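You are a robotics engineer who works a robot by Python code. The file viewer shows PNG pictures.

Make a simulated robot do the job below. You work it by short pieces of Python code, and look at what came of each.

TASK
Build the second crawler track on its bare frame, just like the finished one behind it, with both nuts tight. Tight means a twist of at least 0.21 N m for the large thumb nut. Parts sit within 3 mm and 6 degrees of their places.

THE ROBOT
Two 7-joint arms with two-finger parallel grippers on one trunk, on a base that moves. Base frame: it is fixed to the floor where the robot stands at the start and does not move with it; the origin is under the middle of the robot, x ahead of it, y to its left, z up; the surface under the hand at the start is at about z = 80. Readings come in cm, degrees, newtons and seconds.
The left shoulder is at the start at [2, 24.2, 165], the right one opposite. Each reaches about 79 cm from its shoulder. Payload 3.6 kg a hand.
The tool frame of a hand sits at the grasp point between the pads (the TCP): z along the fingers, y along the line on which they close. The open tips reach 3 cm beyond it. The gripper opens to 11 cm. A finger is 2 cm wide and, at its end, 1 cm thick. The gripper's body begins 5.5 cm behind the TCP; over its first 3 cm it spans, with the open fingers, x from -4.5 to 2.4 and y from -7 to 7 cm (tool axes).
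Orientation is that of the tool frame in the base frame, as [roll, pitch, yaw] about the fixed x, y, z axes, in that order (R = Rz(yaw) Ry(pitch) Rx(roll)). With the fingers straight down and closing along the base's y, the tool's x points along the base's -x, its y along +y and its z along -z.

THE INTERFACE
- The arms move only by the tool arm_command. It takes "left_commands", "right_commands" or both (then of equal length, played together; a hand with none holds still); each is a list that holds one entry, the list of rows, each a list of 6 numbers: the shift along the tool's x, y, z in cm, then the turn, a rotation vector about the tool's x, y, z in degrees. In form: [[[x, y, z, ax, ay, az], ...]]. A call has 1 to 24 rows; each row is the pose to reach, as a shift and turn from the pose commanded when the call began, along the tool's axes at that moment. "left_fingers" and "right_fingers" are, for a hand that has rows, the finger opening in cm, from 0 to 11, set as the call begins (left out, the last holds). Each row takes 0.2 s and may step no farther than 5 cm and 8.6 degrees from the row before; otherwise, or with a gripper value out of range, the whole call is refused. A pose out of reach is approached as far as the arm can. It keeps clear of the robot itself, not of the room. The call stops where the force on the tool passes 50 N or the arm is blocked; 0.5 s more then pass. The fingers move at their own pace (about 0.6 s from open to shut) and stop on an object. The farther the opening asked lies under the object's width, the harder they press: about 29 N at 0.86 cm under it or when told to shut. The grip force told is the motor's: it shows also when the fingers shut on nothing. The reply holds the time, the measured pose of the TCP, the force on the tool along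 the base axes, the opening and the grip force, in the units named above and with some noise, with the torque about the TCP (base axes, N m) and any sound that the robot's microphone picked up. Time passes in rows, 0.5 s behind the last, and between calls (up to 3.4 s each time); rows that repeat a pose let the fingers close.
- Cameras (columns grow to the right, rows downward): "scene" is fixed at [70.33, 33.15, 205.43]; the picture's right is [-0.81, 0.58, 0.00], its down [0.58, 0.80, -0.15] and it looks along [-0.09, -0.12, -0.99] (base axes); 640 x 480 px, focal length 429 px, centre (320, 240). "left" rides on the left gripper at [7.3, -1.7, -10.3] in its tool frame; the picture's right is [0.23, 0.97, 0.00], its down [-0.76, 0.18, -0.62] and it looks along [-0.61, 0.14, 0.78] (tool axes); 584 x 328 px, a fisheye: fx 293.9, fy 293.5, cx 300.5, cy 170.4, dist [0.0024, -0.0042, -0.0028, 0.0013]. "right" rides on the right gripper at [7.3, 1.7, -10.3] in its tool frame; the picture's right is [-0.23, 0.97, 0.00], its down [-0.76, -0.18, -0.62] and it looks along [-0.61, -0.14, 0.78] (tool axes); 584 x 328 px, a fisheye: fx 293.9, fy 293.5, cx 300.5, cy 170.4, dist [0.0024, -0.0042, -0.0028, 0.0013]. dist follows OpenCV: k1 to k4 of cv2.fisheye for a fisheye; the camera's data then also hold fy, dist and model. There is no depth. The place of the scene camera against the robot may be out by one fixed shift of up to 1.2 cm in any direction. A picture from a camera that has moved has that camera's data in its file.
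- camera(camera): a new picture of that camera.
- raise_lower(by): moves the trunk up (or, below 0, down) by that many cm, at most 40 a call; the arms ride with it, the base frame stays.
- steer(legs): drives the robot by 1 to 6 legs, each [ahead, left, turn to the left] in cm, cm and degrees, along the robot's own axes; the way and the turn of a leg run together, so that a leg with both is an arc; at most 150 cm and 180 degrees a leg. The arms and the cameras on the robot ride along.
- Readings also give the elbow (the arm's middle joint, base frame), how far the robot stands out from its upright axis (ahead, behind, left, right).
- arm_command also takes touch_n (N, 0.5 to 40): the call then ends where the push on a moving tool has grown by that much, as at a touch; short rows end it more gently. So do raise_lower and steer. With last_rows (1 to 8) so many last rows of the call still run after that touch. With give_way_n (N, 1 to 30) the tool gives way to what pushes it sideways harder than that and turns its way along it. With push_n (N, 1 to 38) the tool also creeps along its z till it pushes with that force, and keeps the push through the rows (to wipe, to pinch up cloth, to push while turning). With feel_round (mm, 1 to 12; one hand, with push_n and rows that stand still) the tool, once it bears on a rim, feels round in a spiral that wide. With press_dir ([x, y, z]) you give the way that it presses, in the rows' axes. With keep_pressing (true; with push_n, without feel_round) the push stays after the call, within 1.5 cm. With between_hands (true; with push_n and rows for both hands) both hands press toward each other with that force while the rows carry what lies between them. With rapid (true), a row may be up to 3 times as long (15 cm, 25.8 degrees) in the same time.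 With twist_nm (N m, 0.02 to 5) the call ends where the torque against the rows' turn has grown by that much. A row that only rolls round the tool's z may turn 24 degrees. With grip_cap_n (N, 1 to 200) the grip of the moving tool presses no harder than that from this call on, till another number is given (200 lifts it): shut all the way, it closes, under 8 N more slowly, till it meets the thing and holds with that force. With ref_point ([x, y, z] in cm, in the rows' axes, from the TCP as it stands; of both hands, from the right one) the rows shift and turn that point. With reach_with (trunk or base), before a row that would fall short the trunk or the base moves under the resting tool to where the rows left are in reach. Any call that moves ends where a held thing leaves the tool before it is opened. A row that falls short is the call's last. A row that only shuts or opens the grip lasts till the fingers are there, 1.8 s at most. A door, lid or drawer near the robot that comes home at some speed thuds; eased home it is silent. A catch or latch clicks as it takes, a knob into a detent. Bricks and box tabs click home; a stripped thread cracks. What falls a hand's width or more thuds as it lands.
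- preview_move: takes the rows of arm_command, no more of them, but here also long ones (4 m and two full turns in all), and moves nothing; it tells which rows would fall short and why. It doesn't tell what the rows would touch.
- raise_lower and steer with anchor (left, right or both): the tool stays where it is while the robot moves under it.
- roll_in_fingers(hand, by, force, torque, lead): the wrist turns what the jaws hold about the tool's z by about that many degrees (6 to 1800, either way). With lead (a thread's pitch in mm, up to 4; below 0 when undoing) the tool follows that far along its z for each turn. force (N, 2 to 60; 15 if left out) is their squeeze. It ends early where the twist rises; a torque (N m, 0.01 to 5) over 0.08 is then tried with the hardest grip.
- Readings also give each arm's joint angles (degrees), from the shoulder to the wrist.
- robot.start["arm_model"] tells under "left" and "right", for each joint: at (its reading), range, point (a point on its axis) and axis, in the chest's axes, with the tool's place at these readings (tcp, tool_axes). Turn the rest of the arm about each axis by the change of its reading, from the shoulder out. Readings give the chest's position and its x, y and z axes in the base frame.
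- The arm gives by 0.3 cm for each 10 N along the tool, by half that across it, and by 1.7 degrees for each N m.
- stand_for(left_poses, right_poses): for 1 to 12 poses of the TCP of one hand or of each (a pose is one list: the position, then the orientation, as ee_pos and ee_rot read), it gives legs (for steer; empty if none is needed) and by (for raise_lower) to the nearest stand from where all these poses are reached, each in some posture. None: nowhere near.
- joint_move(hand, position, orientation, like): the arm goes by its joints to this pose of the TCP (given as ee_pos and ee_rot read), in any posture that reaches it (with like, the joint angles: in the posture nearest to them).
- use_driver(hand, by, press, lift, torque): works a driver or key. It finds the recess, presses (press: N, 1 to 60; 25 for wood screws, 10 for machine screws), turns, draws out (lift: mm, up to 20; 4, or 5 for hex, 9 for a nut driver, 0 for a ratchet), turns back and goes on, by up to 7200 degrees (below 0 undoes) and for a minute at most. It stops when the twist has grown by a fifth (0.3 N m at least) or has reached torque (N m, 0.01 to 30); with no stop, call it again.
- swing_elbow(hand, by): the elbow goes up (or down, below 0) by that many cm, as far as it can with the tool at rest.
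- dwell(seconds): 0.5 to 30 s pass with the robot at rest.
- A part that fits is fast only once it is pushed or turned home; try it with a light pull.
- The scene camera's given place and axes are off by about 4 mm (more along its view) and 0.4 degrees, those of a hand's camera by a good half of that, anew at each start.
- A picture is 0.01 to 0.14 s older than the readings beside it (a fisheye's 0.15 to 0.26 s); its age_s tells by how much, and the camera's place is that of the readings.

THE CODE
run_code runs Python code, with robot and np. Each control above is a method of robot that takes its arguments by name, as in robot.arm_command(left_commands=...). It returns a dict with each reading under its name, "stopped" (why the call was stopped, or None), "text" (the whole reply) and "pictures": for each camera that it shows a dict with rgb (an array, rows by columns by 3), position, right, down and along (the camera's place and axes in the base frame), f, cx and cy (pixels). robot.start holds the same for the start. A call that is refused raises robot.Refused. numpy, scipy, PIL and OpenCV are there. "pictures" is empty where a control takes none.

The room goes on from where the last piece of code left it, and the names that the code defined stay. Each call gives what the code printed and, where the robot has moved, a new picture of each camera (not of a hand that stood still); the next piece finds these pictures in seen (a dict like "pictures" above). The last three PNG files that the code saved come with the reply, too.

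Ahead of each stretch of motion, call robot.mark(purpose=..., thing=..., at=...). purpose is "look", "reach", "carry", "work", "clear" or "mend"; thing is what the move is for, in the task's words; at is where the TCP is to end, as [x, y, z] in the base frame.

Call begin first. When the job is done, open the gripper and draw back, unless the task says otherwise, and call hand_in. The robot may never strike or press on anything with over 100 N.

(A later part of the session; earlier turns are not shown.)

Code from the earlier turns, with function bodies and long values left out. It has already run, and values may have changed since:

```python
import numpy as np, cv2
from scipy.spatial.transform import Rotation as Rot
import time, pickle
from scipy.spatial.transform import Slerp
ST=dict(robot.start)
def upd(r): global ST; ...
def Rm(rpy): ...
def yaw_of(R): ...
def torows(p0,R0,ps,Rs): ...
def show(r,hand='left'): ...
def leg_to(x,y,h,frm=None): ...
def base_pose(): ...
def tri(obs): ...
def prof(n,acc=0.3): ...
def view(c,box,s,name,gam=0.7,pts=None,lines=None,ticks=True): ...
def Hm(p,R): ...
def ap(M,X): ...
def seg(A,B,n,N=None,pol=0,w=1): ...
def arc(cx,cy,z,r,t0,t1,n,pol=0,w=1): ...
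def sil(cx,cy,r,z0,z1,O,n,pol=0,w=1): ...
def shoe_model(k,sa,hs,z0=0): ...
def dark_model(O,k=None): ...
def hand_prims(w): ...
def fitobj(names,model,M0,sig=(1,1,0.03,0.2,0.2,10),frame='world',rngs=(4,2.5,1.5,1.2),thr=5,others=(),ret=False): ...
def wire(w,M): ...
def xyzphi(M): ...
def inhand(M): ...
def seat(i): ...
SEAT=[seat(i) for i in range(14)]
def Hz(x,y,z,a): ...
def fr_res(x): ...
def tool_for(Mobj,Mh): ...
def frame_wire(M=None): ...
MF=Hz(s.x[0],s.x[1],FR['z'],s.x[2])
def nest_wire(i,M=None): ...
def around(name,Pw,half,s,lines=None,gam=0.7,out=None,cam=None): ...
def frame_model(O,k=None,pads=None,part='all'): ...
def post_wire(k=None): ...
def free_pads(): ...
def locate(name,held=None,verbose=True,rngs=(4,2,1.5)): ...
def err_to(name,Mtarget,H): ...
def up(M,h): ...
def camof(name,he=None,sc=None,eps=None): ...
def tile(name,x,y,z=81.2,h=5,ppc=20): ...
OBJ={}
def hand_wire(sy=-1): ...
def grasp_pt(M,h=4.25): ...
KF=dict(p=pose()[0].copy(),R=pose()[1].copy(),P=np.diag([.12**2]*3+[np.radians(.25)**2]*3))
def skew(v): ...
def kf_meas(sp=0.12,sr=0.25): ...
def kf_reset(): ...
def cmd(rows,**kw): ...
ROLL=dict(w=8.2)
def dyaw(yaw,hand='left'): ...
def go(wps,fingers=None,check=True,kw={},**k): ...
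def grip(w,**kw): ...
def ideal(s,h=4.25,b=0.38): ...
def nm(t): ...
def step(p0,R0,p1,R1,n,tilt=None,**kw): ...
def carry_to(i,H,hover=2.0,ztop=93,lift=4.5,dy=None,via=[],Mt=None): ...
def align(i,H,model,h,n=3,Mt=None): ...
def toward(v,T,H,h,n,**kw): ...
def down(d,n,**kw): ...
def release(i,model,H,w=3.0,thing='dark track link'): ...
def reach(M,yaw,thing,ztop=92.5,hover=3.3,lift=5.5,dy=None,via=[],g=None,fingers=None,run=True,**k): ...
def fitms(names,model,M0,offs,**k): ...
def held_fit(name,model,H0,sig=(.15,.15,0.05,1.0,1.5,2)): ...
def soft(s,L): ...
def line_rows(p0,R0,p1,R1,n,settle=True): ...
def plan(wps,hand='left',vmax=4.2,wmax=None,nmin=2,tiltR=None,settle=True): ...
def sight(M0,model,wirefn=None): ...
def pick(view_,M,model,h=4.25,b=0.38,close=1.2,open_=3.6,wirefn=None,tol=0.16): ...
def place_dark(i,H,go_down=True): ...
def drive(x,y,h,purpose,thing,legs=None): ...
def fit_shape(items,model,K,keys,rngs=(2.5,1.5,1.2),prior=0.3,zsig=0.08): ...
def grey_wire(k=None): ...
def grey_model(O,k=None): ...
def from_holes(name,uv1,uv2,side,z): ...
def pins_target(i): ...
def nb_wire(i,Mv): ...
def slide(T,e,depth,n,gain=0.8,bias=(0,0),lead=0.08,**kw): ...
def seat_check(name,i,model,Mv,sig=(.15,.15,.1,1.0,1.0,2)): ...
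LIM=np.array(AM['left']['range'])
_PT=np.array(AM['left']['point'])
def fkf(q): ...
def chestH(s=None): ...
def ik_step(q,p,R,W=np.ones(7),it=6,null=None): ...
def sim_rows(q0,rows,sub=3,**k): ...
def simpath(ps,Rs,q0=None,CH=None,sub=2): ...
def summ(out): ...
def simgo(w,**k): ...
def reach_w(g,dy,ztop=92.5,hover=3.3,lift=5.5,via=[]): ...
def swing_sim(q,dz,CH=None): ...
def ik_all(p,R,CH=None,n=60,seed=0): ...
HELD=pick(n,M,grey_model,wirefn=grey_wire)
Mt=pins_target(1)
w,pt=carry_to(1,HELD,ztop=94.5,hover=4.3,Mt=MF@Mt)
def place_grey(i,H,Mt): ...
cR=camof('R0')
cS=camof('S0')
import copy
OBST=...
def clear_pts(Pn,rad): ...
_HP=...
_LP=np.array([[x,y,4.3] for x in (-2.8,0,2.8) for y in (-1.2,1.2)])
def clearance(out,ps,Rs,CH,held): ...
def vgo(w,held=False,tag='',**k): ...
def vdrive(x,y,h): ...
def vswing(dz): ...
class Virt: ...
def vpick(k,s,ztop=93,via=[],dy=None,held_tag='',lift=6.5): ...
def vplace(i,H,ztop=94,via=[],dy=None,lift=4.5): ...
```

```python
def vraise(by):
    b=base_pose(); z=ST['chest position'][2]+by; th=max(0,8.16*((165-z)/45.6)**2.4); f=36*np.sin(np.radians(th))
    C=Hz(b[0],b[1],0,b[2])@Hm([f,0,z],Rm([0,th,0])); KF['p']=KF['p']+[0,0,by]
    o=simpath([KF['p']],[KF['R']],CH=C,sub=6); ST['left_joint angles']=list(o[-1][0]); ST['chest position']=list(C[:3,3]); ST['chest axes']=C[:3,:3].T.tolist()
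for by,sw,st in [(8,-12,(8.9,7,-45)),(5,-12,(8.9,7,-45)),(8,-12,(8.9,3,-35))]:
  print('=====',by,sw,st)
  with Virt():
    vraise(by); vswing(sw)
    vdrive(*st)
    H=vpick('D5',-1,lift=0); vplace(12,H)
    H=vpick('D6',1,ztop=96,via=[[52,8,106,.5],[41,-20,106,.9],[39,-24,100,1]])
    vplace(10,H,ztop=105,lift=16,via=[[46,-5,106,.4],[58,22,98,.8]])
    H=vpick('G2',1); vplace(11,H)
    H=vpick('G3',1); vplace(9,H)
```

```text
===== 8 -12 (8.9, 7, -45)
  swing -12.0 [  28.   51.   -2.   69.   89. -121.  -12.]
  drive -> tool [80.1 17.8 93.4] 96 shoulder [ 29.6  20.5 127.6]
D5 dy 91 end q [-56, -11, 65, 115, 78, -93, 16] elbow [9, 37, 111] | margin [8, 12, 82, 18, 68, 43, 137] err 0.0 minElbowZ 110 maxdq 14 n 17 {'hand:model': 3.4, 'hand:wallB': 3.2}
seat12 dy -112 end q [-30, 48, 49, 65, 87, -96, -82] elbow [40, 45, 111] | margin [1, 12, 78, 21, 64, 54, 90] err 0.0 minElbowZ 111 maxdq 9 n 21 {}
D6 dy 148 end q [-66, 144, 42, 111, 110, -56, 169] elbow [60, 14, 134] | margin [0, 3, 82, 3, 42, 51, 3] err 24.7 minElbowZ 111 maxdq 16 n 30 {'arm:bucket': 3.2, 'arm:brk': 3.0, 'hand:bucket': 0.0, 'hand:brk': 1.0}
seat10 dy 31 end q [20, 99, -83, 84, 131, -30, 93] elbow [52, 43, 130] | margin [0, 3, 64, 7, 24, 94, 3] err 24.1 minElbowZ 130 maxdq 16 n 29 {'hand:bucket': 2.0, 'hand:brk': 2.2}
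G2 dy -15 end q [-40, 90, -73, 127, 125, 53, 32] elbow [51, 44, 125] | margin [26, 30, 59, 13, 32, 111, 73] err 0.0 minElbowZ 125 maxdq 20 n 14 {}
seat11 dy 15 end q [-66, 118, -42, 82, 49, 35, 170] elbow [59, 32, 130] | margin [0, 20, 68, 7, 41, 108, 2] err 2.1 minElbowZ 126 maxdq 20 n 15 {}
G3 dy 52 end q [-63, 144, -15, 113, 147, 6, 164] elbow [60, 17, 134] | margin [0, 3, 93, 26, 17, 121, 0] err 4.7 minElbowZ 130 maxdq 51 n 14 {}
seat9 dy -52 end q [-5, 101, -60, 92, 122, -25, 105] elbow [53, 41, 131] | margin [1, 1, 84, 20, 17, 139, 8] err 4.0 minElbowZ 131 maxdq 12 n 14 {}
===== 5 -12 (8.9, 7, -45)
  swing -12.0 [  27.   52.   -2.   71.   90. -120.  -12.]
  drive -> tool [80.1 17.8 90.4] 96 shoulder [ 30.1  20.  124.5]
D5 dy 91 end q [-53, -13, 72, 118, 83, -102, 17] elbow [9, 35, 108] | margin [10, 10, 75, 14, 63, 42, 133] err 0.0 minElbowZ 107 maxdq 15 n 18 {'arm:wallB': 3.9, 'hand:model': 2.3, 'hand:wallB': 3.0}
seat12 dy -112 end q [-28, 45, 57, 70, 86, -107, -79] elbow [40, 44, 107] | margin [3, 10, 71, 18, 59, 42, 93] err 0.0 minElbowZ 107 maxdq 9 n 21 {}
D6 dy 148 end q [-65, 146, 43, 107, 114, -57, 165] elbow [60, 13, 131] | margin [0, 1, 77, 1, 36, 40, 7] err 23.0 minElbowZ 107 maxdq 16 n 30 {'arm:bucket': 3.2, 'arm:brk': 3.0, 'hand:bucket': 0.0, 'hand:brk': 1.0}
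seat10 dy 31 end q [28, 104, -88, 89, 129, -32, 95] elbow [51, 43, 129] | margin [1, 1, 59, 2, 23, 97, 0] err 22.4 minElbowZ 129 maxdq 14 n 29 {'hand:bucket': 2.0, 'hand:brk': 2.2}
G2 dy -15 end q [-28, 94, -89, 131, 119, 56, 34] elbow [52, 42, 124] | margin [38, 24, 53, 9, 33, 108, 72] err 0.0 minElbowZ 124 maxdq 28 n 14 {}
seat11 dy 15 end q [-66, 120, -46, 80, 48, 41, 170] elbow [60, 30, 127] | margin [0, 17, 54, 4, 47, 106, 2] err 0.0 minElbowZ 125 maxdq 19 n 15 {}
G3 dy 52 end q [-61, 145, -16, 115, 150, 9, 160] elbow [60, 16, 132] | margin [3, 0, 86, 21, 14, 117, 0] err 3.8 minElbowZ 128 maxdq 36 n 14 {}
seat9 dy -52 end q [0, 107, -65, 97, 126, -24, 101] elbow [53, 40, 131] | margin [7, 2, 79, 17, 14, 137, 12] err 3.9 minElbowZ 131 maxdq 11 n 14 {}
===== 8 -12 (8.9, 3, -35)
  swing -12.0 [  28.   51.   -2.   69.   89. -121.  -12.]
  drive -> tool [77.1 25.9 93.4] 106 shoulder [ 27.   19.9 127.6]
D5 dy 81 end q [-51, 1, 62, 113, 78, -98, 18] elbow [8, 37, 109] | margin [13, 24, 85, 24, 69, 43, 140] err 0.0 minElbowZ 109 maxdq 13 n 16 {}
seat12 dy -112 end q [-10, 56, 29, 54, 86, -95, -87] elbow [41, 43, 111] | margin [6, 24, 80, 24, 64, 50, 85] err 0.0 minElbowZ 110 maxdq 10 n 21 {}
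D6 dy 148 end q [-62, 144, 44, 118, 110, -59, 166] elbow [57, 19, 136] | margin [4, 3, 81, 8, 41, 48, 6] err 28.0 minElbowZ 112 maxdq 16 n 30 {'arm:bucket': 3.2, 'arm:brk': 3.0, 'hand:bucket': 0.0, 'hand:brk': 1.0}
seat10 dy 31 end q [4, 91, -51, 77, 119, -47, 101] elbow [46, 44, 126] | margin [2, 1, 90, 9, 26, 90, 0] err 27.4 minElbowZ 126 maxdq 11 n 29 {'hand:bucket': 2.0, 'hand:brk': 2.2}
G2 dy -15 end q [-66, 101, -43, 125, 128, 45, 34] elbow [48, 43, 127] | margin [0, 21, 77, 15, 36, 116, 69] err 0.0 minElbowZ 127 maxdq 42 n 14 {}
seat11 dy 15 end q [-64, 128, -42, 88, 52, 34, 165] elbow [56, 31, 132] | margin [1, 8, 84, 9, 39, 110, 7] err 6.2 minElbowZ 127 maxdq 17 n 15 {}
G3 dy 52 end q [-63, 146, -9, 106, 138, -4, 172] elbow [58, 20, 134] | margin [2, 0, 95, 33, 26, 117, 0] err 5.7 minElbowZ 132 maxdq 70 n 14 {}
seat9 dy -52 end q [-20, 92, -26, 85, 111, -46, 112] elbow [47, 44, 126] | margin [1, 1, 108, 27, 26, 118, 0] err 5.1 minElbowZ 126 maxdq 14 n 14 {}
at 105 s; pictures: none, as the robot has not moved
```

```python
import io, contextlib, itertools
def vstate(): return copy.deepcopy({k:ST[k] for k in ('left_joint angles','chest position','chest axes','robot x, y, heading')}),copy.deepcopy(KF)
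def vload(s): ST.update(copy.deepcopy(s[0])); KF.update(copy.deepcopy(s[1]))
def vq(w,held=False,**k):
    p0,R0,ps,Rs=plan(w,settle=False,**k); CH=chestH(); o=simpath(ps,Rs,sub=1)
    Q=np.array([a[0] for a in o]); mg=np.minimum(Q-LIM[:,0],LIM[:,1]-Q).min(0); mg[3]=min(mg[3],Q[:,3].min()-22+4); cl=clearance(o,ps,Rs,CH,held)
    ST['left_joint angles']=list(o[-1][0]); KF['p'],KF['R']=ps[-1].copy(),Rs[-1]
    return dict(n=len(ps),mg=mg.min(),jm=int(mg.argmin())+1,err=max(a[1] for a in o),cl=min([4]+list(cl.values())),clk=cl,q=Q[-1].round().astype(int).tolist(),el=o[-1][2].round().astype(int).tolist(),dq=max(a[4] for a in o),q6=np.abs(Q[:,5]).max())
def pen(d): return d['n']+max(0,8-d['mg'])*6+d['err']*50+max(0,2.0-d['cl'])*25+max(0,d['dq']-18)*1.5+max(0,d['q6']-130)*1.0
def w_pick(k,s,alt=0,lift=6.5,hover=0):
    M=OBJ[k]; g=grasp_pt(M); dy=dyaw(xyzphi(M)[3]+90*s); dy-=alt*360*np.sign(dy); p=KF['p']
    if g[1]<-15 and g[0]<55:
        return [[p[0],p[1],max(p[2]+lift,93),0],[p[0]-4,p[1]-6,97,dy*.08],[g[0]+13,3,106,dy*.55],[g[0]+1,-19,107,dy*.97],[g[0],g[1],101,dy],[g[0],g[1],g[2]+hover,dy]],dy
    if g[1]<-15:
        return [[p[0],p[1],max(p[2]+lift,93),0],[69.5,min(p[1]-5,20),96,dy*.1],[70,-12,96,dy*.85],[g[0],g[1],93,dy],[g[0],g[1],g[2]+hover,dy]],dy
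    return reach_w(g,dy,ztop=93,hover=hover,lift=lift),dy
def w_place(Mt,H,alt=0,hover=0,ztop=94):
    pt,Rt=tool_for(Mt,H); dy=dyaw(yaw_of(Rt)); dy-=alt*360*np.sign(dy); p=KF['p']; d=pt-p; d[2]=0; d/=np.linalg.norm(d)
    tail=[[*(pt-5*d)[:2],ztop,dy*.97],[pt[0],pt[1],ztop-1.5,dy],[pt[0],pt[1],pt[2]+hover,dy]]
    if p[1]<-15 and p[0]<55: return [[p[0],p[1],101,0],[p[0]+1,-19,107,dy*.03],[p[0]+13,3,106,dy*.45]]+tail,dy
    if p[1]<-15: return [[p[0],p[1],93,0],[70,-12,96,dy*.15],[69.5,15,96,dy*.7]]+tail,dy
    return carry_to(0,H,hover=hover,ztop=ztop,dy=dy,Mt=Mt)[0],dy
def beam(trips,start,width=4,first_lift=6.5,swings=(0,)):
    B=[(0,start,[])]
    for ti,(k,i) in enumerate(trips):
        NB_=[]
        for c,s0,hist in B:
            for s in (1,-1):
              for sw in swings:
                vload(s0)
                if sw:
                    with contextlib.redirect_stdout(io.StringIO()): vswing(sw)
                w,dy=w_pick(k,s,lift=first_lift if ti==0 else 6.5); a=vq(w)
                if a['err']>1: continue
                w,dy2=w_place(MF@SEAT[i],ideal(s)); b=vq(w,True)
                if b['err']>1: continue
                NB_.append((c+pen(a)+pen(b)+(12 if sw else 0),vstate(),hist+['%s s%+d sw%d dy%+d %s el%s mg%d(j%d) cl%.1f | seat%d dy%+d %s el%s mg%d(j%d) cl%.1f'%(k,s,sw,dy,a['q'],a['el'],a['mg'],a['jm'],a['cl'],i,dy2,b['q'],b['el'],b['mg'],b['jm'],b['cl'])]))
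        B=sorted(NB_,key=lambda t:t[0])[:width]
        if not B: return None
    return B
t0=time.time()
with Virt():
    s00=vstate()
    for by,sw,st in [(0,-10,(8.9,7,-45)),(4,0,(8.9,7,-45)),(4,-8,(8.9,7,-45)),(8,0,(8.9,7,-45)),(8,-8,(8.9,7,-45)),(6,0,(8.9,4,-35)),(6,-8,(8.9,4,-35))]:
        vload(s00)
        with contextlib.redirect_stdout(io.StringIO()):
            if by: vraise(by)
            p=KF['p']; vq([[p[0],p[1],93,0],[p[0]-2,p[1],94,0],[62,62,94,0]])
            if sw: vswing(sw)
            vdrive(*st)
        B=beam([('D5',12),('D6',10),('G2',11),('G3',13)],vstate(),width=3,first_lift=0)
        print('==',by,sw,st,None if not B else round(B[0][0]),'%.0fs'%(time.time()-t0))
        if B: print('\n'.join(B[0][2]))
```

```text
== 0 -10 (8.9, 7, -45) None 0s
== 4 0 (8.9, 7, -45) None 0s
== 4 -8 (8.9, 7, -45) None 1s
== 8 0 (8.9, 7, -45) None 1s
== 8 -8 (8.9, 7, -45) None 1s
== 6 0 (8.9, 4, -35) 501 1s
D5 s-1 sw0 dy+81 [75, 133, -146, 117, 64, -25, 47] el[25, 51, 130] mg1(j3) cl4.0 | seat12 dy-112 [60, 90, -107, 61, 136, -53, -98] el[47, 45, 123] mg3(j3) cl4.0
D6 s-1 sw0 dy-31 [53, -1, -76, 74, 81, -110, 4] el[44, 4, 105] mg8(j4) cl0.0 | seat10 dy+31 [34, 94, -78, 82, 117, -49, -75] el[46, 46, 125] mg10(j4) cl0.0
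G2 s-1 sw0 dy-15 [45, 107, -140, 130, -10, -33, 16] el[40, 49, 130] mg7(j3) cl4.0 | seat11 dy+15 [-64, 120, -28, 73, 13, 34, 19] el[55, 35, 128] mg2(j1) cl4.0
G3 s-1 sw0 dy+52 [-65, 144, 4, 113, 71, -19, 68] el[58, 21, 131] mg0(j2) cl4.0 | seat13 dy-82 [18, 82, -58, 42, 139, -65, -135] el[47, 44, 119] mg0(j2) cl4.0
== 6 -8 (8.9, 4, -35) 568 2s
D5 s-1 sw0 dy+81 [85, 144, -143, 117, 73, -40, 36] el[19, 51, 128] mg2(j2) cl4.0 | seat12 dy-112 [79, 90, -126, 61, 136, -53, -98] el[47, 45, 123] mg1(j2) cl4.0
D6 s-1 sw0 dy-31 [64, 0, -91, 74, 89, -97, 6] el[47, 3, 109] mg8(j4) cl0.0 | seat10 dy+31 [64, 94, -105, 82, 115, -52, -74] el[45, 46, 125] mg10(j4) cl0.0
G2 s-1 sw0 dy-15 [35, 104, -132, 130, -15, -34, 25] el[41, 48, 129] mg3(j3) cl4.0 | seat11 dy+15 [-61, 117, -27, 73, 4, 33, 25] el[54, 36, 128] mg4(j1) cl4.0
G3 s-1 sw0 dy+52 [-65, 141, 6, 113, 74, -22, 65] el[58, 23, 131] mg0(j1) cl4.0 | seat13 dy-82 [18, 82, -58, 42, 139, -65, -135] el[47, 44, 119] mg1(j2) cl4.0
at 105 s; pictures: none, as the robot has not moved
```

```python
t0=time.time(); RES={}
with Virt():
    s00=vstate()
    for by,sw,st in [(8,0,(8.3,21,-10)),(8,-8,(8.3,21,-10)),(8,0,(8.4,19,-15)),(6,0,(8.3,21,-10)),(9,0,(8.4,16,-15))]:
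        vload(s00)
        with contextlib.redirect_stdout(io.StringIO()):
            vraise(by)
            if sw: vswing(sw)
            vdrive(*st)
        print(KF['p'].round(),ap(chestH(),_PT[1]).round(1))
        B=beam([('D5',12),('G2',13)],vstate(),width=3,first_lift=0); RES[(by,sw,st)]=B
        print('==',by,sw,st,None if not B else round(B[0][0]),'%.0fs'%(time.time()-t0))
        if B: print('\n'.join(B[0][2]))
```

```text
[60. 71. 93.] [ 17.5  43.9 127.6]
== 8 0 (8.3, 21, -10) None 0s
[60. 71. 93.] [ 17.5  43.9 127.6]
== 8 -8 (8.3, 21, -10) None 0s
[65. 64. 93.] [ 19.6  41.  127.6]
== 8 0 (8.4, 19, -15) None 1s
[60. 71. 91.] [ 17.9  43.8 125.5]
== 6 0 (8.3, 21, -10) None 1s
[65. 61. 94.] [ 19.4  38.1 128.6]
== 9 0 (8.4, 16, -15) None 1s
at 105 s; pictures: none, as the robot has not moved
```

```python
with Virt():
    s00=vstate()
    for by,sw,st in [(8,0,(8.3,21,-10)),(8,-10,(8.3,21,-10)),(8,0,(8.4,16,-20)),(8,-10,(8.4,16,-20))]:
        vload(s00); print('=====',by,sw,st)
        vraise(by)
        p=KF['p']; vq([[68,42,93.5,0]])
        if sw: vswing(sw)
        vdrive(*st); s1=vstate()
        for s in (1,-1):
            vload(s1); w,dy=w_pick('D5',s,lift=0); a=vq(w); print('D5',s,round(dy),{k:(round(v,1) if isinstance(v,float) else v) for k,v in a.items()})
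            w,dy=w_place(MF@SEAT[12],ideal(s)); a=vq(w,True); print('   place',round(dy),{k:(round(v,1) if isinstance(v,float) else v) for k,v in a.items()})
```

```text
===== 8 0 (8.3, 21, -10)
  drive -> tool [57.3 57.8 93.5] 131 shoulder [ 17.5  43.9 127.6]
D5 1 -124 {'n': 19, 'mg': np.float64(10.4), 'jm': 4, 'err': np.float64(0.0), 'cl': 4, 'clk': {}, 'q': [48, 76, -102, 132, 57, -71, -70], 'el': [29, 72, 120], 'dq': np.float64(6.0), 'q6': np.float64(82.8)}
   place -113 {'n': 20, 'mg': np.float64(0.9), 'jm': 6, 'err': np.float64(19.9), 'cl': 4, 'clk': {}, 'q': [36, 36, -27, 107, 122, -163, -164], 'el': [36, 58, 107], 'dq': np.float64(86.2), 'q6': np.float64(163.1)}
D5 -1 56 {'n': 11, 'mg': np.float64(10.3), 'jm': 4, 'err': np.float64(0.0), 'cl': 4, 'clk': {}, 'q': [48, 76, -102, 132, 57, -71, 110], 'el': [29, 72, 120], 'dq': np.float64(13.7), 'q6': np.float64(82.8)}
   place -113 {'n': 20, 'mg': np.float64(3.8), 'jm': 4, 'err': np.float64(0.0), 'cl': 4, 'clk': {}, 'q': [65, 42, -82, 55, 101, -81, -58], 'el': [42, 59, 116], 'dq': np.float64(12.0), 'q6': np.float64(90.5)}
===== 8 -10 (8.3, 21, -10)
  swing -10.1 [  25.   59.  -23.   95.   99. -113.   15.]
  drive -> tool [57.3 57.8 93.5] 131 shoulder [ 17.5  43.9 127.6]
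D5 1 -124 {'n': 19, 'mg': np.float64(10.4), 'jm': 4, 'err': np.float64(0.0), 'cl': 4, 'clk': {}, 'q': [-19, 62, -24, 132, 63, -92, -86], 'el': [18, 71, 112], 'dq': np.float64(6.7), 'q6': np.float64(112.4)}
   place -113 {'n': 20, 'mg': np.float64(1.7), 'jm': 6, 'err': np.float64(19.6), 'cl': 4, 'clk': {}, 'q': [36, 36, -26, 107, 121, -162, -166], 'el': [36, 58, 107], 'dq': np.float64(39.7), 'q6': np.float64(162.3)}
D5 -1 56 {'n': 11, 'mg': np.float64(10.3), 'jm': 4, 'err': np.float64(0.0), 'cl': 4, 'clk': {}, 'q': [-18, 63, -26, 132, 63, -91, 95], 'el': [19, 71, 112], 'dq': np.float64(11.1), 'q6': np.float64(112.2)}
   place -113 {'n': 20, 'mg': np.float64(3.8), 'jm': 4, 'err': np.float64(0.0), 'cl': 4, 'clk': {}, 'q': [45, 30, -28, 55, 73, -105, -59], 'el': [40, 55, 108], 'dq': np.float64(14.0), 'q6': np.float64(126.1)}
===== 8 0 (8.4, 16, -20)
  drive -> tool [63.1 43.7 93.5] 121 shoulder [ 21.5  37.  127.6]
D5 1 -114 {'n': 17, 'mg': np.float64(9.2), 'jm': 4, 'err': np.float64(0.0), 'cl': 4, 'clk': {}, 'q': [44, 93, -111, 132, 40, -51, -70], 'el': [32, 66, 126], 'dq': np.float64(9.2), 'q6': np.float64(82.5)}
   place -113 {'n': 20, 'mg': np.float64(1.3), 'jm': 4, 'err': np.float64(30.0), 'cl': 4, 'clk': {}, 'q': [104, 77, -133, 143, 79, -76, -163], 'el': [40, 62, 127], 'dq': np.float64(47.3), 'q6': np.float64(79.4)}
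D5 -1 66 {'n': 12, 'mg': np.float64(9.2), 'jm': 4, 'err': np.float64(0.0), 'cl': 4, 'clk': {}, 'q': [47, 93, -113, 132, 41, -51, 109], 'el': [32, 66, 126], 'dq': np.float64(12.0), 'q6': np.float64(82.5)}
   place -113 {'n': 20, 'mg': np.float64(3.1), 'jm': 4, 'err': np.float64(0.0), 'cl': 4, 'clk': {}, 'q': [56, 63, -77, 66, 104, -74, -62], 'el': [43, 57, 118], 'dq': np.float64(13.0), 'q6': np.float64(83.5)}
===== 8 -10 (8.4, 16, -20)
  swing -10.1 [  25.   59.  -23.   95.   99. -113.   15.]
  drive -> tool [63.1 43.7 93.5] 121 shoulder [ 21.5  37.  127.6]
D5 1 -114 {'n': 17, 'mg': np.float64(3.1), 'jm': 1, 'err': np.float64(0.0), 'cl': 4, 'clk': {}, 'q': [-61, 56, 14, 132, 58, -74, -100], 'el': [17, 67, 118], 'dq': np.float64(9.4), 'q6': np.float64(111.8)}
   place -113 {'n': 20, 'mg': np.float64(0.0), 'jm': 1, 'err': np.float64(27.5), 'cl': 4, 'clk': {}, 'q': [30, 74, -39, 134, 103, -108, -172], 'el': [38, 62, 119], 'dq': np.float64(85.8), 'q6': np.float64(108.1)}
D5 -1 66 {'n': 12, 'mg': np.float64(9.2), 'jm': 4, 'err': np.float64(0.0), 'cl': 4, 'clk': {}, 'q': [-25, 93, -44, 132, 38, -49, 114], 'el': [34, 66, 126], 'dq': np.float64(20.6), 'q6': np.float64(111.7)}
   place -113 {'n': 20, 'mg': np.float64(1.4), 'jm': 2, 'err': np.float64(6.4), 'cl': 4, 'clk': {}, 'q': [-60, 132, -1, 84, -47, 33, 77], 'el': [48, 52, 134], 'dq': np.float64(64.7), 'q6': np.float64(47.9)}
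at 105 s; pictures: none, as the robot has not moved
```

```python
def fmt(a): return 'n%d mg%.0f(j%d) err%.1f cl%.1f q%s el%s dq%.0f q6 %.0f'%(a['n'],a['mg'],a['jm'],a['err'],a['cl'],a['q'],a['el'],a['dq'],a['q6'])
def near_w(g,dy,lift=6.5,hover=3.3,ztop=93):
    p=KF['p'].copy(); d=g-p; d[2]=0; L=np.linalg.norm(d); d/=L
    head=[[p[0],p[1],p[2]+lift,0],[*(p+3*d)[:2],ztop,dy*0.05]] if lift else []
    return head+[[*(g-10*d)[:2],g[2]+hover+2.5,dy*0.9],[*(g-2*d)[:2],g[2]+hover+0.8,dy],[g[0],g[1],g[2]+hover,dy]]
def near_out(Mt,H,hover=2,ztop=94):
    pt,Rt=tool_for(Mt,H); dy=dyaw(yaw_of(Rt)); p=KF['p']; d=pt-p; d[2]=0; d/=np.linalg.norm(d)
    return [[p[0],p[1],p[2]+2.5,0],[*(p+4*d)[:2],p[2]+4.5,dy*.06],[*(pt-7*d)[:2],ztop,dy*.95],[pt[0],pt[1],ztop-1.5,dy],[pt[0],pt[1],pt[2]+hover,dy]],pt
with Virt():
    s00=vstate()
    for by,st in [(8,(8.1,26,-10)),(9,(8.1,26,-10)),(8,(8.0,28,-13)),(9,(8.2,24,-8))]:
        vload(s00); print('=====',by,st)
        vraise(by); vq([[68,38,93.5,0]]); vdrive(*st)
        for k,i,s in (('D5',12,-1),('G2',13,-1)):
            g=grasp_pt(OBJ[k]); dy=dyaw(xyzphi(OBJ[k])[3]+90*s)
            print(k,round(dy),fmt(vq(near_w(g,dy,lift=0 if k=='D5' else 6.5)))); print('   ',fmt(vq([[*g,0]])))
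            print('   place',fmt(vq(near_out(MF@SEAT[i],ideal(s),hover=0)[0],True)))
```

```text
===== 8 (8.1, 26, -10)
  drive -> tool [58.8 59.2 93.5] 131 shoulder [ 17.3  48.9 127.6]
D5 56 n11 mg6(j4) err0.0 cl4.0 q[53, 69, -101, 138, 64, -84, 122] el[32, 75, 118] dq15 q6 85
    n2 mg8(j4) err0.0 cl4.0 q[50, 66, -103, 133, 59, -80, 120] el[32, 74, 116] dq3 q6 82
   place n19 mg8(j4) err0.0 cl4.0 q[68, 38, -86, 56, 102, -80, -52] el[44, 61, 116] dq13 q6 89
G2 -16 n13 mg6(j4) err0.0 cl4.0 q[55, 52, -105, 138, 68, -97, 13] el[37, 69, 113] dq13 q6 97
    n2 mg8(j4) err0.0 cl4.0 q[52, 51, -106, 133, 62, -92, 10] el[36, 68, 112] dq3 q6 94
   place n14 mg7(j4) err0.0 cl4.0 q[69, 36, -86, 45, 105, -79, -92] el[44, 60, 116] dq14 q6 94
===== 9 (8.1, 26, -10)
  drive -> tool [58.8 59.2 93.5] 131 shoulder [ 17.1  48.9 128.6]
D5 56 n11 mg8(j4) err0.0 cl4.0 q[52, 68, -101, 136, 63, -83, 121] el[32, 75, 119] dq15 q6 84
    n2 mg10(j4) err0.0 cl4.0 q[49, 65, -102, 131, 58, -78, 120] el[32, 74, 117] dq3 q6 81
   place n19 mg10(j4) err0.0 cl4.0 q[67, 36, -87, 53, 102, -79, -54] el[44, 60, 116] dq13 q6 88
G2 -16 n13 mg8(j4) err0.0 cl4.0 q[54, 51, -106, 136, 66, -95, 12] el[37, 68, 114] dq13 q6 95
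    n2 mg10(j4) err0.0 cl4.0 q[51, 50, -107, 131, 61, -90, 8] el[36, 68, 113] dq3 q6 92
   place n14 mg9(j4) err0.0 cl4.0 q[68, 33, -87, 41, 106, -78, -95] el[44, 59, 116] dq15 q6 92
===== 8 (8.0, 28, -13)
  drive -> tool [60.4 58.5 93.5] 128 shoulder [ 18.4  50.4 127.6]
D5 59 n11 mg4(j4) err0.0 cl4.0 q[52, 68, -102, 140, 63, -86, 128] el[35, 75, 117] dq16 q6 86
    n2 mg7(j4) err0.0 cl4.0 q[49, 65, -103, 134, 58, -81, 126] el[35, 74, 116] dq3 q6 84
   place n19 mg6(j4) err0.0 cl4.0 q[68, 41, -87, 61, 101, -79, -48] el[45, 63, 116] dq12 q6 89
G2 -16 n13 mg5(j4) err0.0 cl4.0 q[56, 50, -106, 139, 68, -98, 19] el[40, 68, 113] dq12 q6 98
    n2 mg8(j4) err0.0 cl4.0 q[52, 49, -107, 133, 62, -93, 15] el[39, 68, 111] dq3 q6 96
   place n14 mg7(j4) err0.0 cl4.0 q[69, 40, -88, 51, 105, -78, -87] el[45, 63, 116] dq14 q6 96
===== 9 (8.2, 24, -8)
  drive -> tool [57.8 58.9 93.5] 133 shoulder [ 16.4  47.3 128.6]
D5 54 n11 mg9(j4) err0.0 cl4.0 q[52, 70, -101, 135, 64, -81, 115] el[30, 74, 119] dq14 q6 84
    n2 mg11(j4) err0.0 cl4.0 q[49, 67, -102, 130, 59, -76, 114] el[30, 73, 118] dq3 q6 78
   place n19 mg11(j4) err0.0 cl4.0 q[67, 34, -86, 49, 102, -79, -58] el[43, 59, 116] dq13 q6 88
G2 -16 n13 mg7(j4) err0.0 cl4.0 q[54, 54, -105, 137, 65, -93, 6] el[35, 69, 115] dq14 q6 93
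    n2 mg10(j4) err0.0 cl4.0 q[51, 52, -106, 131, 60, -88, 4] el[34, 68, 113] dq3 q6 91
   place n14 mg9(j4) err0.0 cl4.0 q[68, 30, -86, 34, 107, -78, -101] el[44, 57, 116] dq16 q6 91
at 105 s; pictures: none, as the robot has not moved
```

```python
def vanchor(x,y,h,n=6):
    b0=base_pose(); p,R=KF['p'].copy(),KF['R'].copy(); mg=99
    for s in np.arange(1,n+1)/n:
        with contextlib.redirect_stdout(io.StringIO()): vdrive(*(b0+(np.array([x,y,h])-b0)*s))
        KF['p'],KF['R']=p.copy(),R.copy(); o=simpath([p],[R],sub=2); q=o[-1][0]; ST['left_joint angles']=list(q); mg=min(mg,np.minimum(q-LIM[:,0],LIM[:,1]-q).min())
    print('  anchored',q.round(),o[-1][2].round(),'margin',round(mg),'err',round(o[-1][1],2))
with Virt():
    vraise(9); print(fmt(vq([[60,50.5,92,28]]))); vanchor(8.1,26,-10)
    for k,i,s in (('D5',12,-1),('G2',13,-1)):
        g=grasp_pt(OBJ[k]); dy=dyaw(xyzphi(OBJ[k])[3]+90*s)
        print(k,round(dy),fmt(vq(near_w(g,dy,lift=0 if k=='D5' else 6.5)))); print('   ',fmt(vq([[*g,0]])))
        print('   place',fmt(vq(near_out(MF@SEAT[i],ideal(s),hover=0)[0],True)))
release(1,grey_model,HELD,thing='grey track link')
p=KF['p']; robot.mark(purpose='clear',thing='grey track link',at=[round(p[0],1),round(p[1],1),round(p[2]+9,1)])
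r=upd(robot.raise_lower(by=9)); kf_reset(); show(r); print(r['chest axes'])
```

```text
n6 mg32(j4) err0.0 cl4.0 q[61, 89, -91, 112, 94, -69, 35] el[46, 71, 127] dq13 q6 81
  anchored [ 70.  54. -88.  91. 100. -87.  28.] [ 40.  69. 120.] margin 35 err 0.0
D5 54 n11 mg8(j4) err0.0 cl4.0 q[51, 68, -101, 136, 63, -83, 121] el[32, 75, 118] dq12 q6 86
    n2 mg10(j4) err0.0 cl4.0 q[48, 65, -102, 131, 58, -78, 119] el[32, 74, 117] dq3 q6 81
   place n19 mg10(j4) err0.0 cl4.0 q[67, 36, -86, 53, 101, -79, -54] el[44, 60, 116] dq13 q6 88
G2 -16 n13 mg8(j4) err0.0 cl4.0 q[54, 52, -105, 136, 66, -95, 12] el[37, 69, 114] dq13 q6 95
    n2 mg10(j4) err0.0 cl4.0 q[51, 50, -106, 131, 61, -90, 8] el[36, 68, 113] dq3 q6 93
   place n14 mg9(j4) err0.0 cl4.0 q[68, 33, -86, 41, 106, -78, -95] el[44, 59, 116] dq15 q6 93
t=105.2 stop: None | pos [76.25, 52.23, 85.3] rot [180.0, 0.2, 106.2] F [0.1, 0.7, 0.5] T [-0.01, 0.04, 0.0] w 3.01 gf 0.1 
   q [69.3, 76.4, -82.6, 74.4, 112.3, -80.9, -18.0] elbow [52.33, 64.35, 114.89] base [7.94, 29.81, -35.4] chest [12.17, 26.76, 119.7]
   >> left joints allow a turn about the tool's z of: [150.0, -190.0]
   >> stops so far: 1
seat 1 [0.08 0.08 0.09] [0.  0.3 0.6] 84 0.31 73
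t=106.9 stop: None | pos [76.3, 52.25, 94.03] rot [-180.0, 0.0, 106.0] F [0.0, 1.0, 0.4] T [-0.01, -0.04, -0.02] w 3.01 gf 0.2 
   q [48.0, 69.0, -53.8, 67.7, 106.4, -92.0, -16.5] elbow [50.7, 63.71, 120.06] base [7.95, 29.81, -35.4] chest [10.18, 28.16, 128.68]
   >> stops so far: 1
[[0.8147, -0.5752, -0.0731], [0.5767, 0.8169, -0.0003], [0.0599, -0.0419, 0.9973]]
at 107 s; pictures: scene, right, left
```

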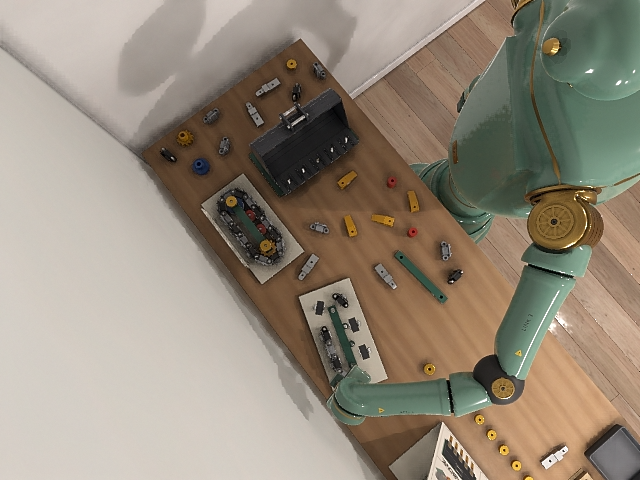

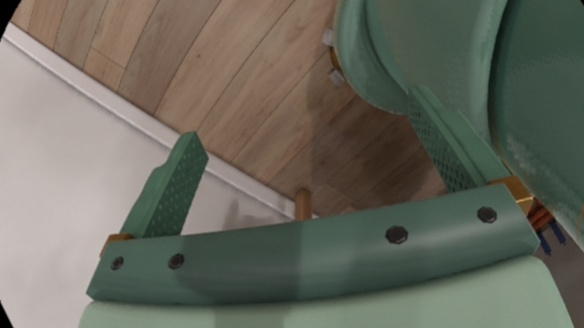

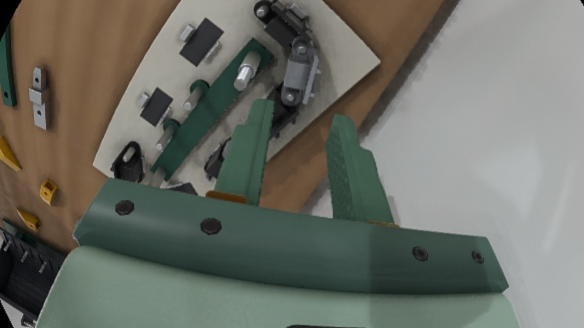

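```python
g=grasp_pt(OBJ['D5'])
robot.mark(purpose='reach',thing='dark track link',at=list(g.round(1)))
r=go([[60,50.5,92.5,28]],settle=False)
r=upd(robot.steer(legs=[leg_to(8.1,26,-10)],anchor='left')); kf_reset(); show(r)
if not r['stopped']:
    dy=dyaw(xyzphi(OBJ['D5'])[3]-90); w=near_w(g,dy,lift=0); print(summ(simgo(w)))
    r=go(w)
    n,M,info=sight(OBJ['D5'],dark_model)
```

```text
t=108.7 stop: None | pos [60.04, 50.62, 92.48] rot [-179.8, -0.2, 133.8] F [-0.6, -0.8, -1.0] T [-0.02, 0.0, 0.05] w 3.01 gf 0.1 
   q [32.1, 89.3, -61.1, 111.7, 95.4, -70.2, 34.5] elbow [46.06, 70.71, 126.57] base [7.95, 29.81, -35.4] chest [10.13, 28.17, 128.69]
   >> left joints allow a turn about the tool's z of: [200.0, -130.0]
   >> stops so far: 1
   rows 6 innov [ 0.04  0.12 -0.02  0.01  0.28 -0.2 ]
t=113.0 stop: None | pos [60.37, 50.22, 92.49] rot [-179.8, -0.1, 133.5] F [-0.8, -0.4, -0.2] T [0.01, 0.0, 0.0] w 3.01 gf 0.0 
   q [52.0, 50.8, -60.3, 90.1, 97.2, -103.1, 29.5] elbow [37.9, 68.39, 115.05] base [8.27, 25.57, -10.2] chest [10.85, 25.54, 128.76]
   >> stops so far: 1
end q [25, 68, -71, 136, 66, -91, 116] elbow [28, 75, 115] | margin [91, 75, 76, 8, 67, 61, 56] err 0.0 minElbowZ 115 maxdq 11 n 12
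t=115.7 stop: None | pos [33.77, 48.68, 87.4] rot [-179.8, 0.0, -172.4] F [-0.3, -0.1, -1.4] T [-0.02, 0.01, -0.01] w 3.01 gf 0.1 
   q [24.3, 68.4, -71.5, 136.6, 65.2, -90.4, 115.3] elbow [27.7, 75.34, 115.94] base [8.27, 25.57, -10.2] chest [10.83, 25.57, 128.76]
   >> left joints allow a turn about the tool's z of: [290.0, -60.0]
   >> stops so far: 1
   rows 12 innov [-0.19  0.22 -0.08 -0.2  -0.03 -0.04]
seen [ 33.67  48.67  79.85 -83.03] {'n': 85, 'nvis': 105, 'med': 0.3, 'inl': 58, 'dx': [0.26, 0.13, -0.08, 0.03, -0.06, -0.67]}
at 116 s; pictures: scene, right, left, c.png
```

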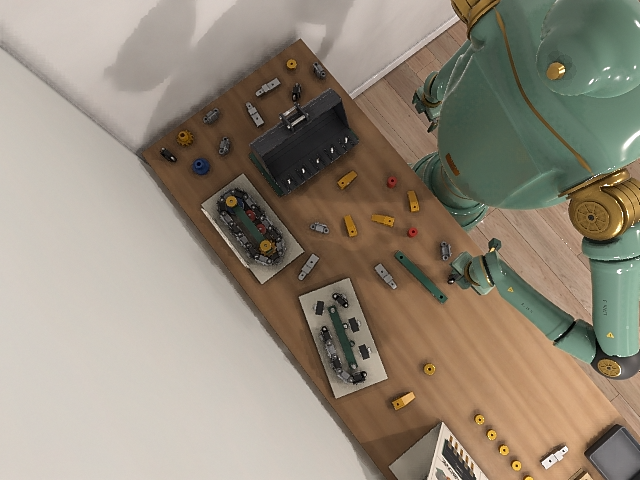

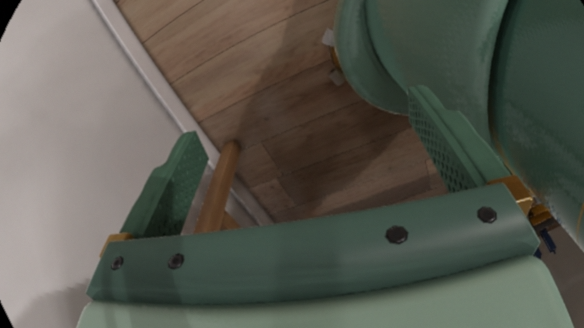

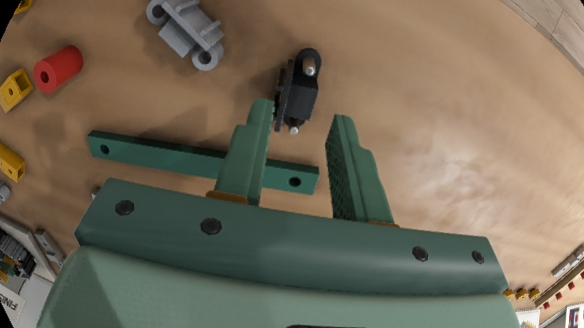

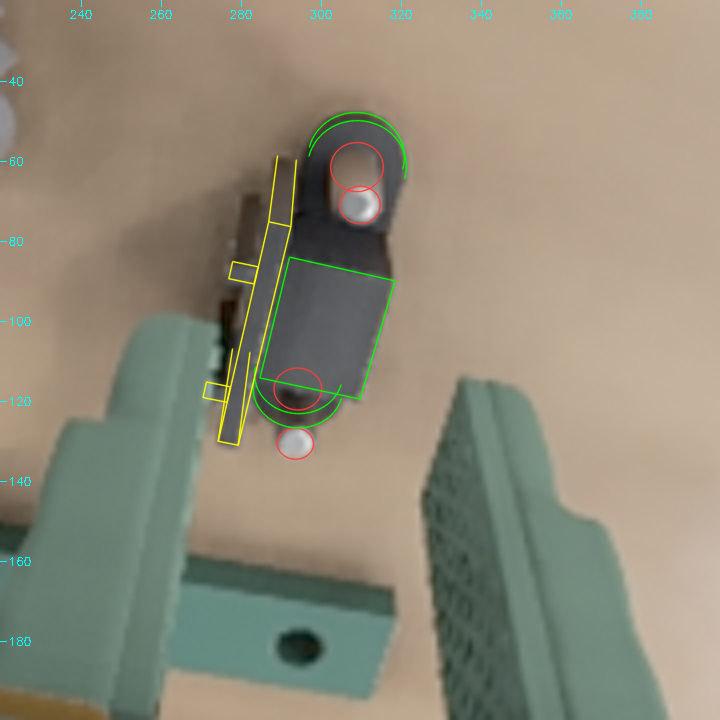

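```python
def line_rows(p0,R0,p1,R1,n,settle=True):
    sl=Slerp([0,1],Rot.from_matrix([R0,R1])); ss=list(prof(n,0.4)) if n>1 else [1.0]
    if settle: ss=soft(ss,np.linalg.norm(p1-p0))
    ss=np.clip(ss,0,1); d=p1-p0
    sl_=np.clip(ss*2.2,0,1) if abs(d[2])>1 else ss     # side shift and turn first
    return torows(p0,R0,[p0+d*[a,a,s] for a,s in zip(sl_,ss)],list(sl(sl_).as_matrix()))
def place_dark(i,H,bias=(0,0)):
    v,Mv,T,e=align(i,H,dark_model,0)
    slide(T,e,e[0][2]-0.8,2,gain=0.9,lead=0.25,bias=bias)
    v,Mv,T,e=align(i,H,dark_model,0)
    if np.abs(e[0][:2]).max()>0.2:
        slide(T,e,0.05,1,gain=0.8,lead=0.03,bias=bias); v,Mv,T,e=align(i,H,dark_model,0)
    if np.abs(e[0][:2]).max()<=0.2:
        r=slide(T,e,e[0][2]+0.22,3,gain=0.75,lead=0.05,touch_n=7,bias=bias)
        v,Mv,T,e=align(i,H,dark_model,0)
    view(camof(v),(200,20,420,200),4,'b.png',gam=0.55,lines=frame_wire(Mv)+nest_wire(i//2,Mv))
    return v,Mv,T,e
def gofast(w,**k):
    if ROLL.get('fast',True):
        try: return go(w,wmax=13,**k)
        except robot.Refused as ex: print('refused:',ex); ROLL['fast']=False
    return go(w,**k)
HELD=pick(n,M,dark_model)
if abs(ST['left_gripper_width']-2.3)<0.1:
    w,pt=near_out(MF@SEAT[12],HELD,hover=2,ztop=93); print(summ(simgo(w)))
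    robot.mark(purpose='carry',thing='dark track link',at=list(pt.round(1)))
    r=gofast(w)
    v,Mv,T,e=place_dark(12,HELD)
```

```text
t=117.0 stop: None | pos [33.8, 48.06, 84.24] rot [-179.8, -0.1, -172.9] F [-0.4, -0.1, 0.8] T [-0.01, -0.02, -0.04] w 3.6 gf 0.1 
   q [22.2, 64.4, -72.7, 130.7, 60.6, -87.3, 112.8] elbow [27.52, 74.34, 113.63] base [8.27, 25.57, -10.2] chest [10.83, 25.57, 128.76]
   >> left joints allow a turn about the tool's z of: [310.0, -60.0]
   >> stops so far: 1
before closing [-0.24  0.67  4.38] [-0.2 -0.1 -0.3] 86 0.31 67
t=117.7 stop: None | pos [34.08, 48.48, 84.11] rot [-179.8, 0.0, -172.9] F [-0.1, -0.1, -0.1] T [0.0, 0.01, 0.0] w 3.6 gf 0.1 
   q [22.2, 64.8, -72.5, 130.2, 60.7, -86.5, 111.9] elbow [27.56, 74.58, 113.9] base [8.27, 25.57, -10.2] chest [10.83, 25.56, 128.76]
   >> left joints allow a turn about the tool's z of: [310.0, -60.0]
   >> stops so far: 1
before closing [0.17 0.44 4.22] [-0.1  0.  -0.1] 74 0.33 60
t=118.3 stop: None | pos [34.08, 48.46, 84.1] rot [179.8, 0.3, -172.8] F [0.1, 0.0, -0.1] T [0.0, 0.06, 0.03] w 2.24 gf 29.3 
   q [22.2, 64.5, -72.6, 130.3, 60.4, -87.2, 112.5] elbow [27.86, 74.59, 113.46] base [8.27, 25.57, -10.2] chest [10.84, 25.57, 128.76]
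   >> left joints allow a turn about the tool's z of: [310.0, -60.0]
   >> stops so far: 1
held (array([0.22, 0.41, 4.22]), array([ 0.1, -0.3, -0.3])) {'n': 65, 'nvis': 96, 'med': 0.31, 'inl': 43, 'dx': [-0.17, -0.03, -0.0, 0.08, 0.35, 0.27]}
HELD (array([0.22, 0.41, 4.22]), array([0., 0., 0.]))
end q [56, 35, -60, 57, 90, -94, -49] elbow [42, 61, 113] | margin [89, 58, 75, 10, 67, 61, 59] err 0.0 minElbowZ 113 maxdq 14 n 19
refused: row 3 steps farther than a row can; nothing moved
t=122.5 stop: None | pos [67.73, 50.13, 87.14] rot [-180.0, 0.0, 75.2] F [0.4, 0.4, -1.3] T [0.01, 0.03, -0.02] w 2.24 gf 28.8 
   q [55.9, 35.3, -59.4, 57.9, 89.3, -94.6, -49.0] elbow [41.68, 60.82, 113.36] base [8.27, 25.57, -10.2] chest [10.85, 25.57, 128.76]
   >> left joints allow a turn about the tool's z of: [120.0, -220.0]
   >> stops so far: 1
   rows 19 innov [-0.06 -0.03 -0.12  0.   -0.    0.17]
frame {'n': 40, 'nvis': 61, 'med': 0.16, 'inl': 36, 'dx': [-0.04, 0.0, 0.02, 0.02, 0.01, 0.08]}
err (array([0.02, 0.01, 1.92]), array([-0. , -0. ,  0.1]))
t=123.6 stop: None | pos [67.72, 49.99, 86.02] rot [-180.0, 0.0, 75.2] F [0.2, -0.6, 0.3] T [-0.03, 0.01, 0.0] w 2.24 gf 28.6 
   q [55.5, 33.9, -59.5, 55.6, 88.0, -92.7, -50.5] elbow [41.74, 60.11, 112.67] base [8.27, 25.57, -10.2] chest [10.86, 25.56, 128.76]
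   >> left joints allow a turn about the tool's z of: [120.0, -220.0]
   >> stops so far: 1
frame {'n': 36, 'nvis': 59, 'med': 0.11, 'inl': 33, 'dx': [-0.13, 0.07, -0.07, 0.03, 0.03, -0.02]}
err (array([-0.06, -0.11,  0.86]), array([-0. , -0. ,  0.3]))
t=125.0 stop: stopped in row 4 (left hand): the force on the tool changed by as much as was asked; the commanded pose now lies on the row's line, as far along as the tool got | pos [67.65, 50.08, 85.58] rot [-179.9, 0.0, 74.8] F [-0.9, 0.3, -0.7] T [-0.01, 0.05, 0.0] w 2.24 gf 29.1 
   q [55.2, 33.4, -59.4, 54.2, 87.5, -91.8, -52.2] elbow [41.6, 60.2, 112.18] base [8.27, 25.57, -10.2] chest [10.84, 25.56, 128.76]
   >> left joints allow a turn about the tool's z of: [120.0, -220.0]
   >> stops so far: 1
   >> stopped in row 4 (left hand): the force on the tool changed by as much as was asked; the commanded pose now lies on the row's line, as far along as the tool got
frame {'n': 38, 'nvis': 57, 'med': 0.09, 'inl': 36, 'dx': [-0.09, 0.15, 0.14, 0.03, 0.01, 0.13]}
err (array([ 0.02, -0.07,  0.18]), array([ 0.1,  0. , -0.3]))
at 125 s; pictures: scene, left, a.png, b.png
```

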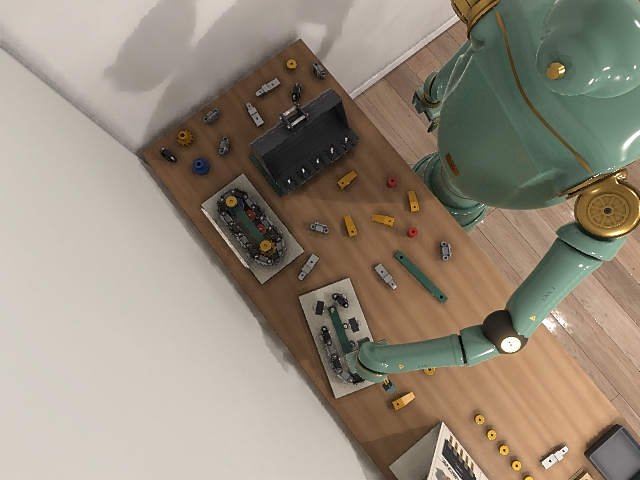

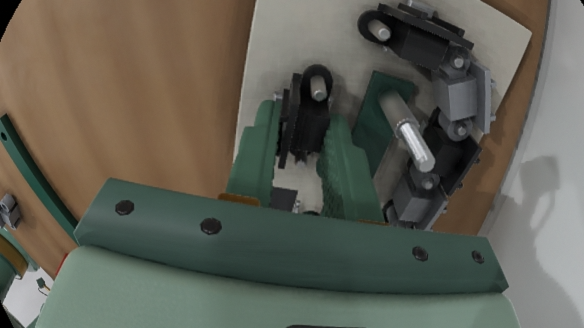

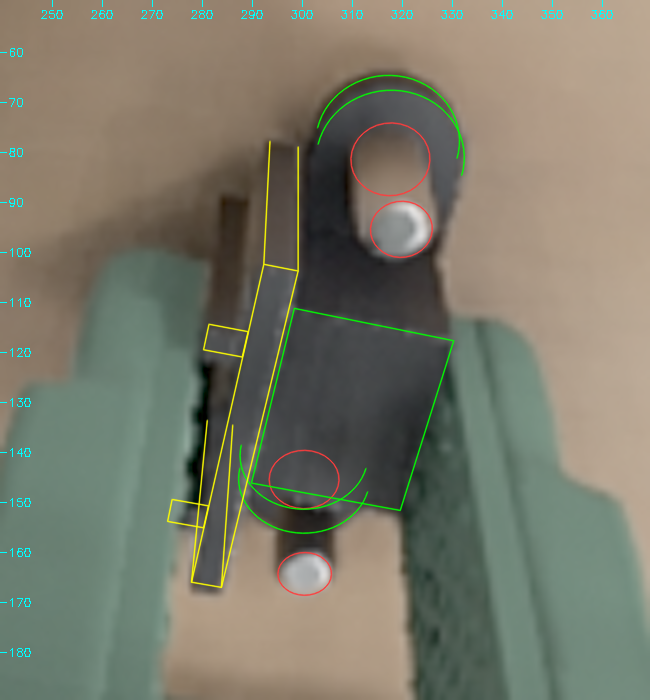

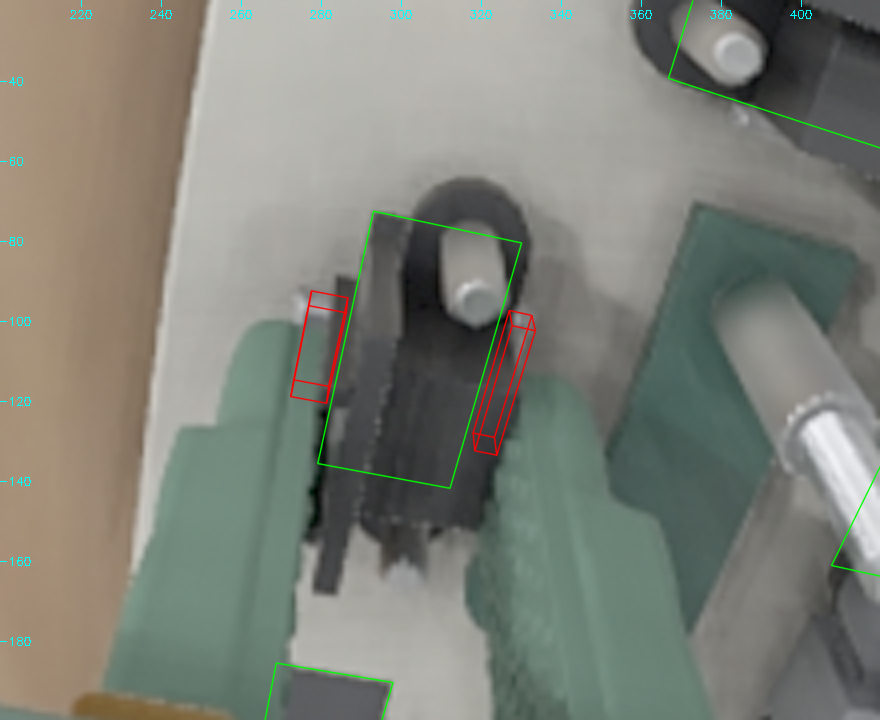

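```python
r=slide(T,e,0.5,2,gain=0.9,lead=0.03,touch_n=8,bias=(0,0.04))
v,Mv,T,e=align(12,HELD,dark_model,0); Hh=held_fit(v,dark_model,HELD)
```

```text
t=125.9 stop: None | pos [67.73, 50.06, 85.21] rot [179.8, -0.1, 74.7] F [-0.9, -0.7, 7.6] T [0.01, 0.07, 0.01] w 2.24 gf 29.3 
   q [55.0, 33.2, -59.3, 53.7, 87.1, -91.1, -52.7] elbow [41.71, 59.84, 112.51] base [8.27, 25.57, -10.2] chest [10.75, 25.54, 128.79]
   >> left joints allow a turn about the tool's z of: [120.0, -220.0]
   >> stops so far: 1
frame {'n': 39, 'nvis': 58, 'med': 0.09, 'inl': 36, 'dx': [-0.04, 0.1, 0.01, 0.03, 0.01, -0.0]}
err (array([-0.06, -0.05, -0.05]), array([-0.1, -0.1, -0.3]))
held (array([0.13, 0.36, 4.21]), array([ 1.5, -1. ,  0.3])) {'n': 49, 'nvis': 95, 'med': 0.31, 'inl': 39, 'dx': [0.13, 0.05, 0.01, 1.45, 0.99, -0.32]}
at 126 s; pictures: scene
```

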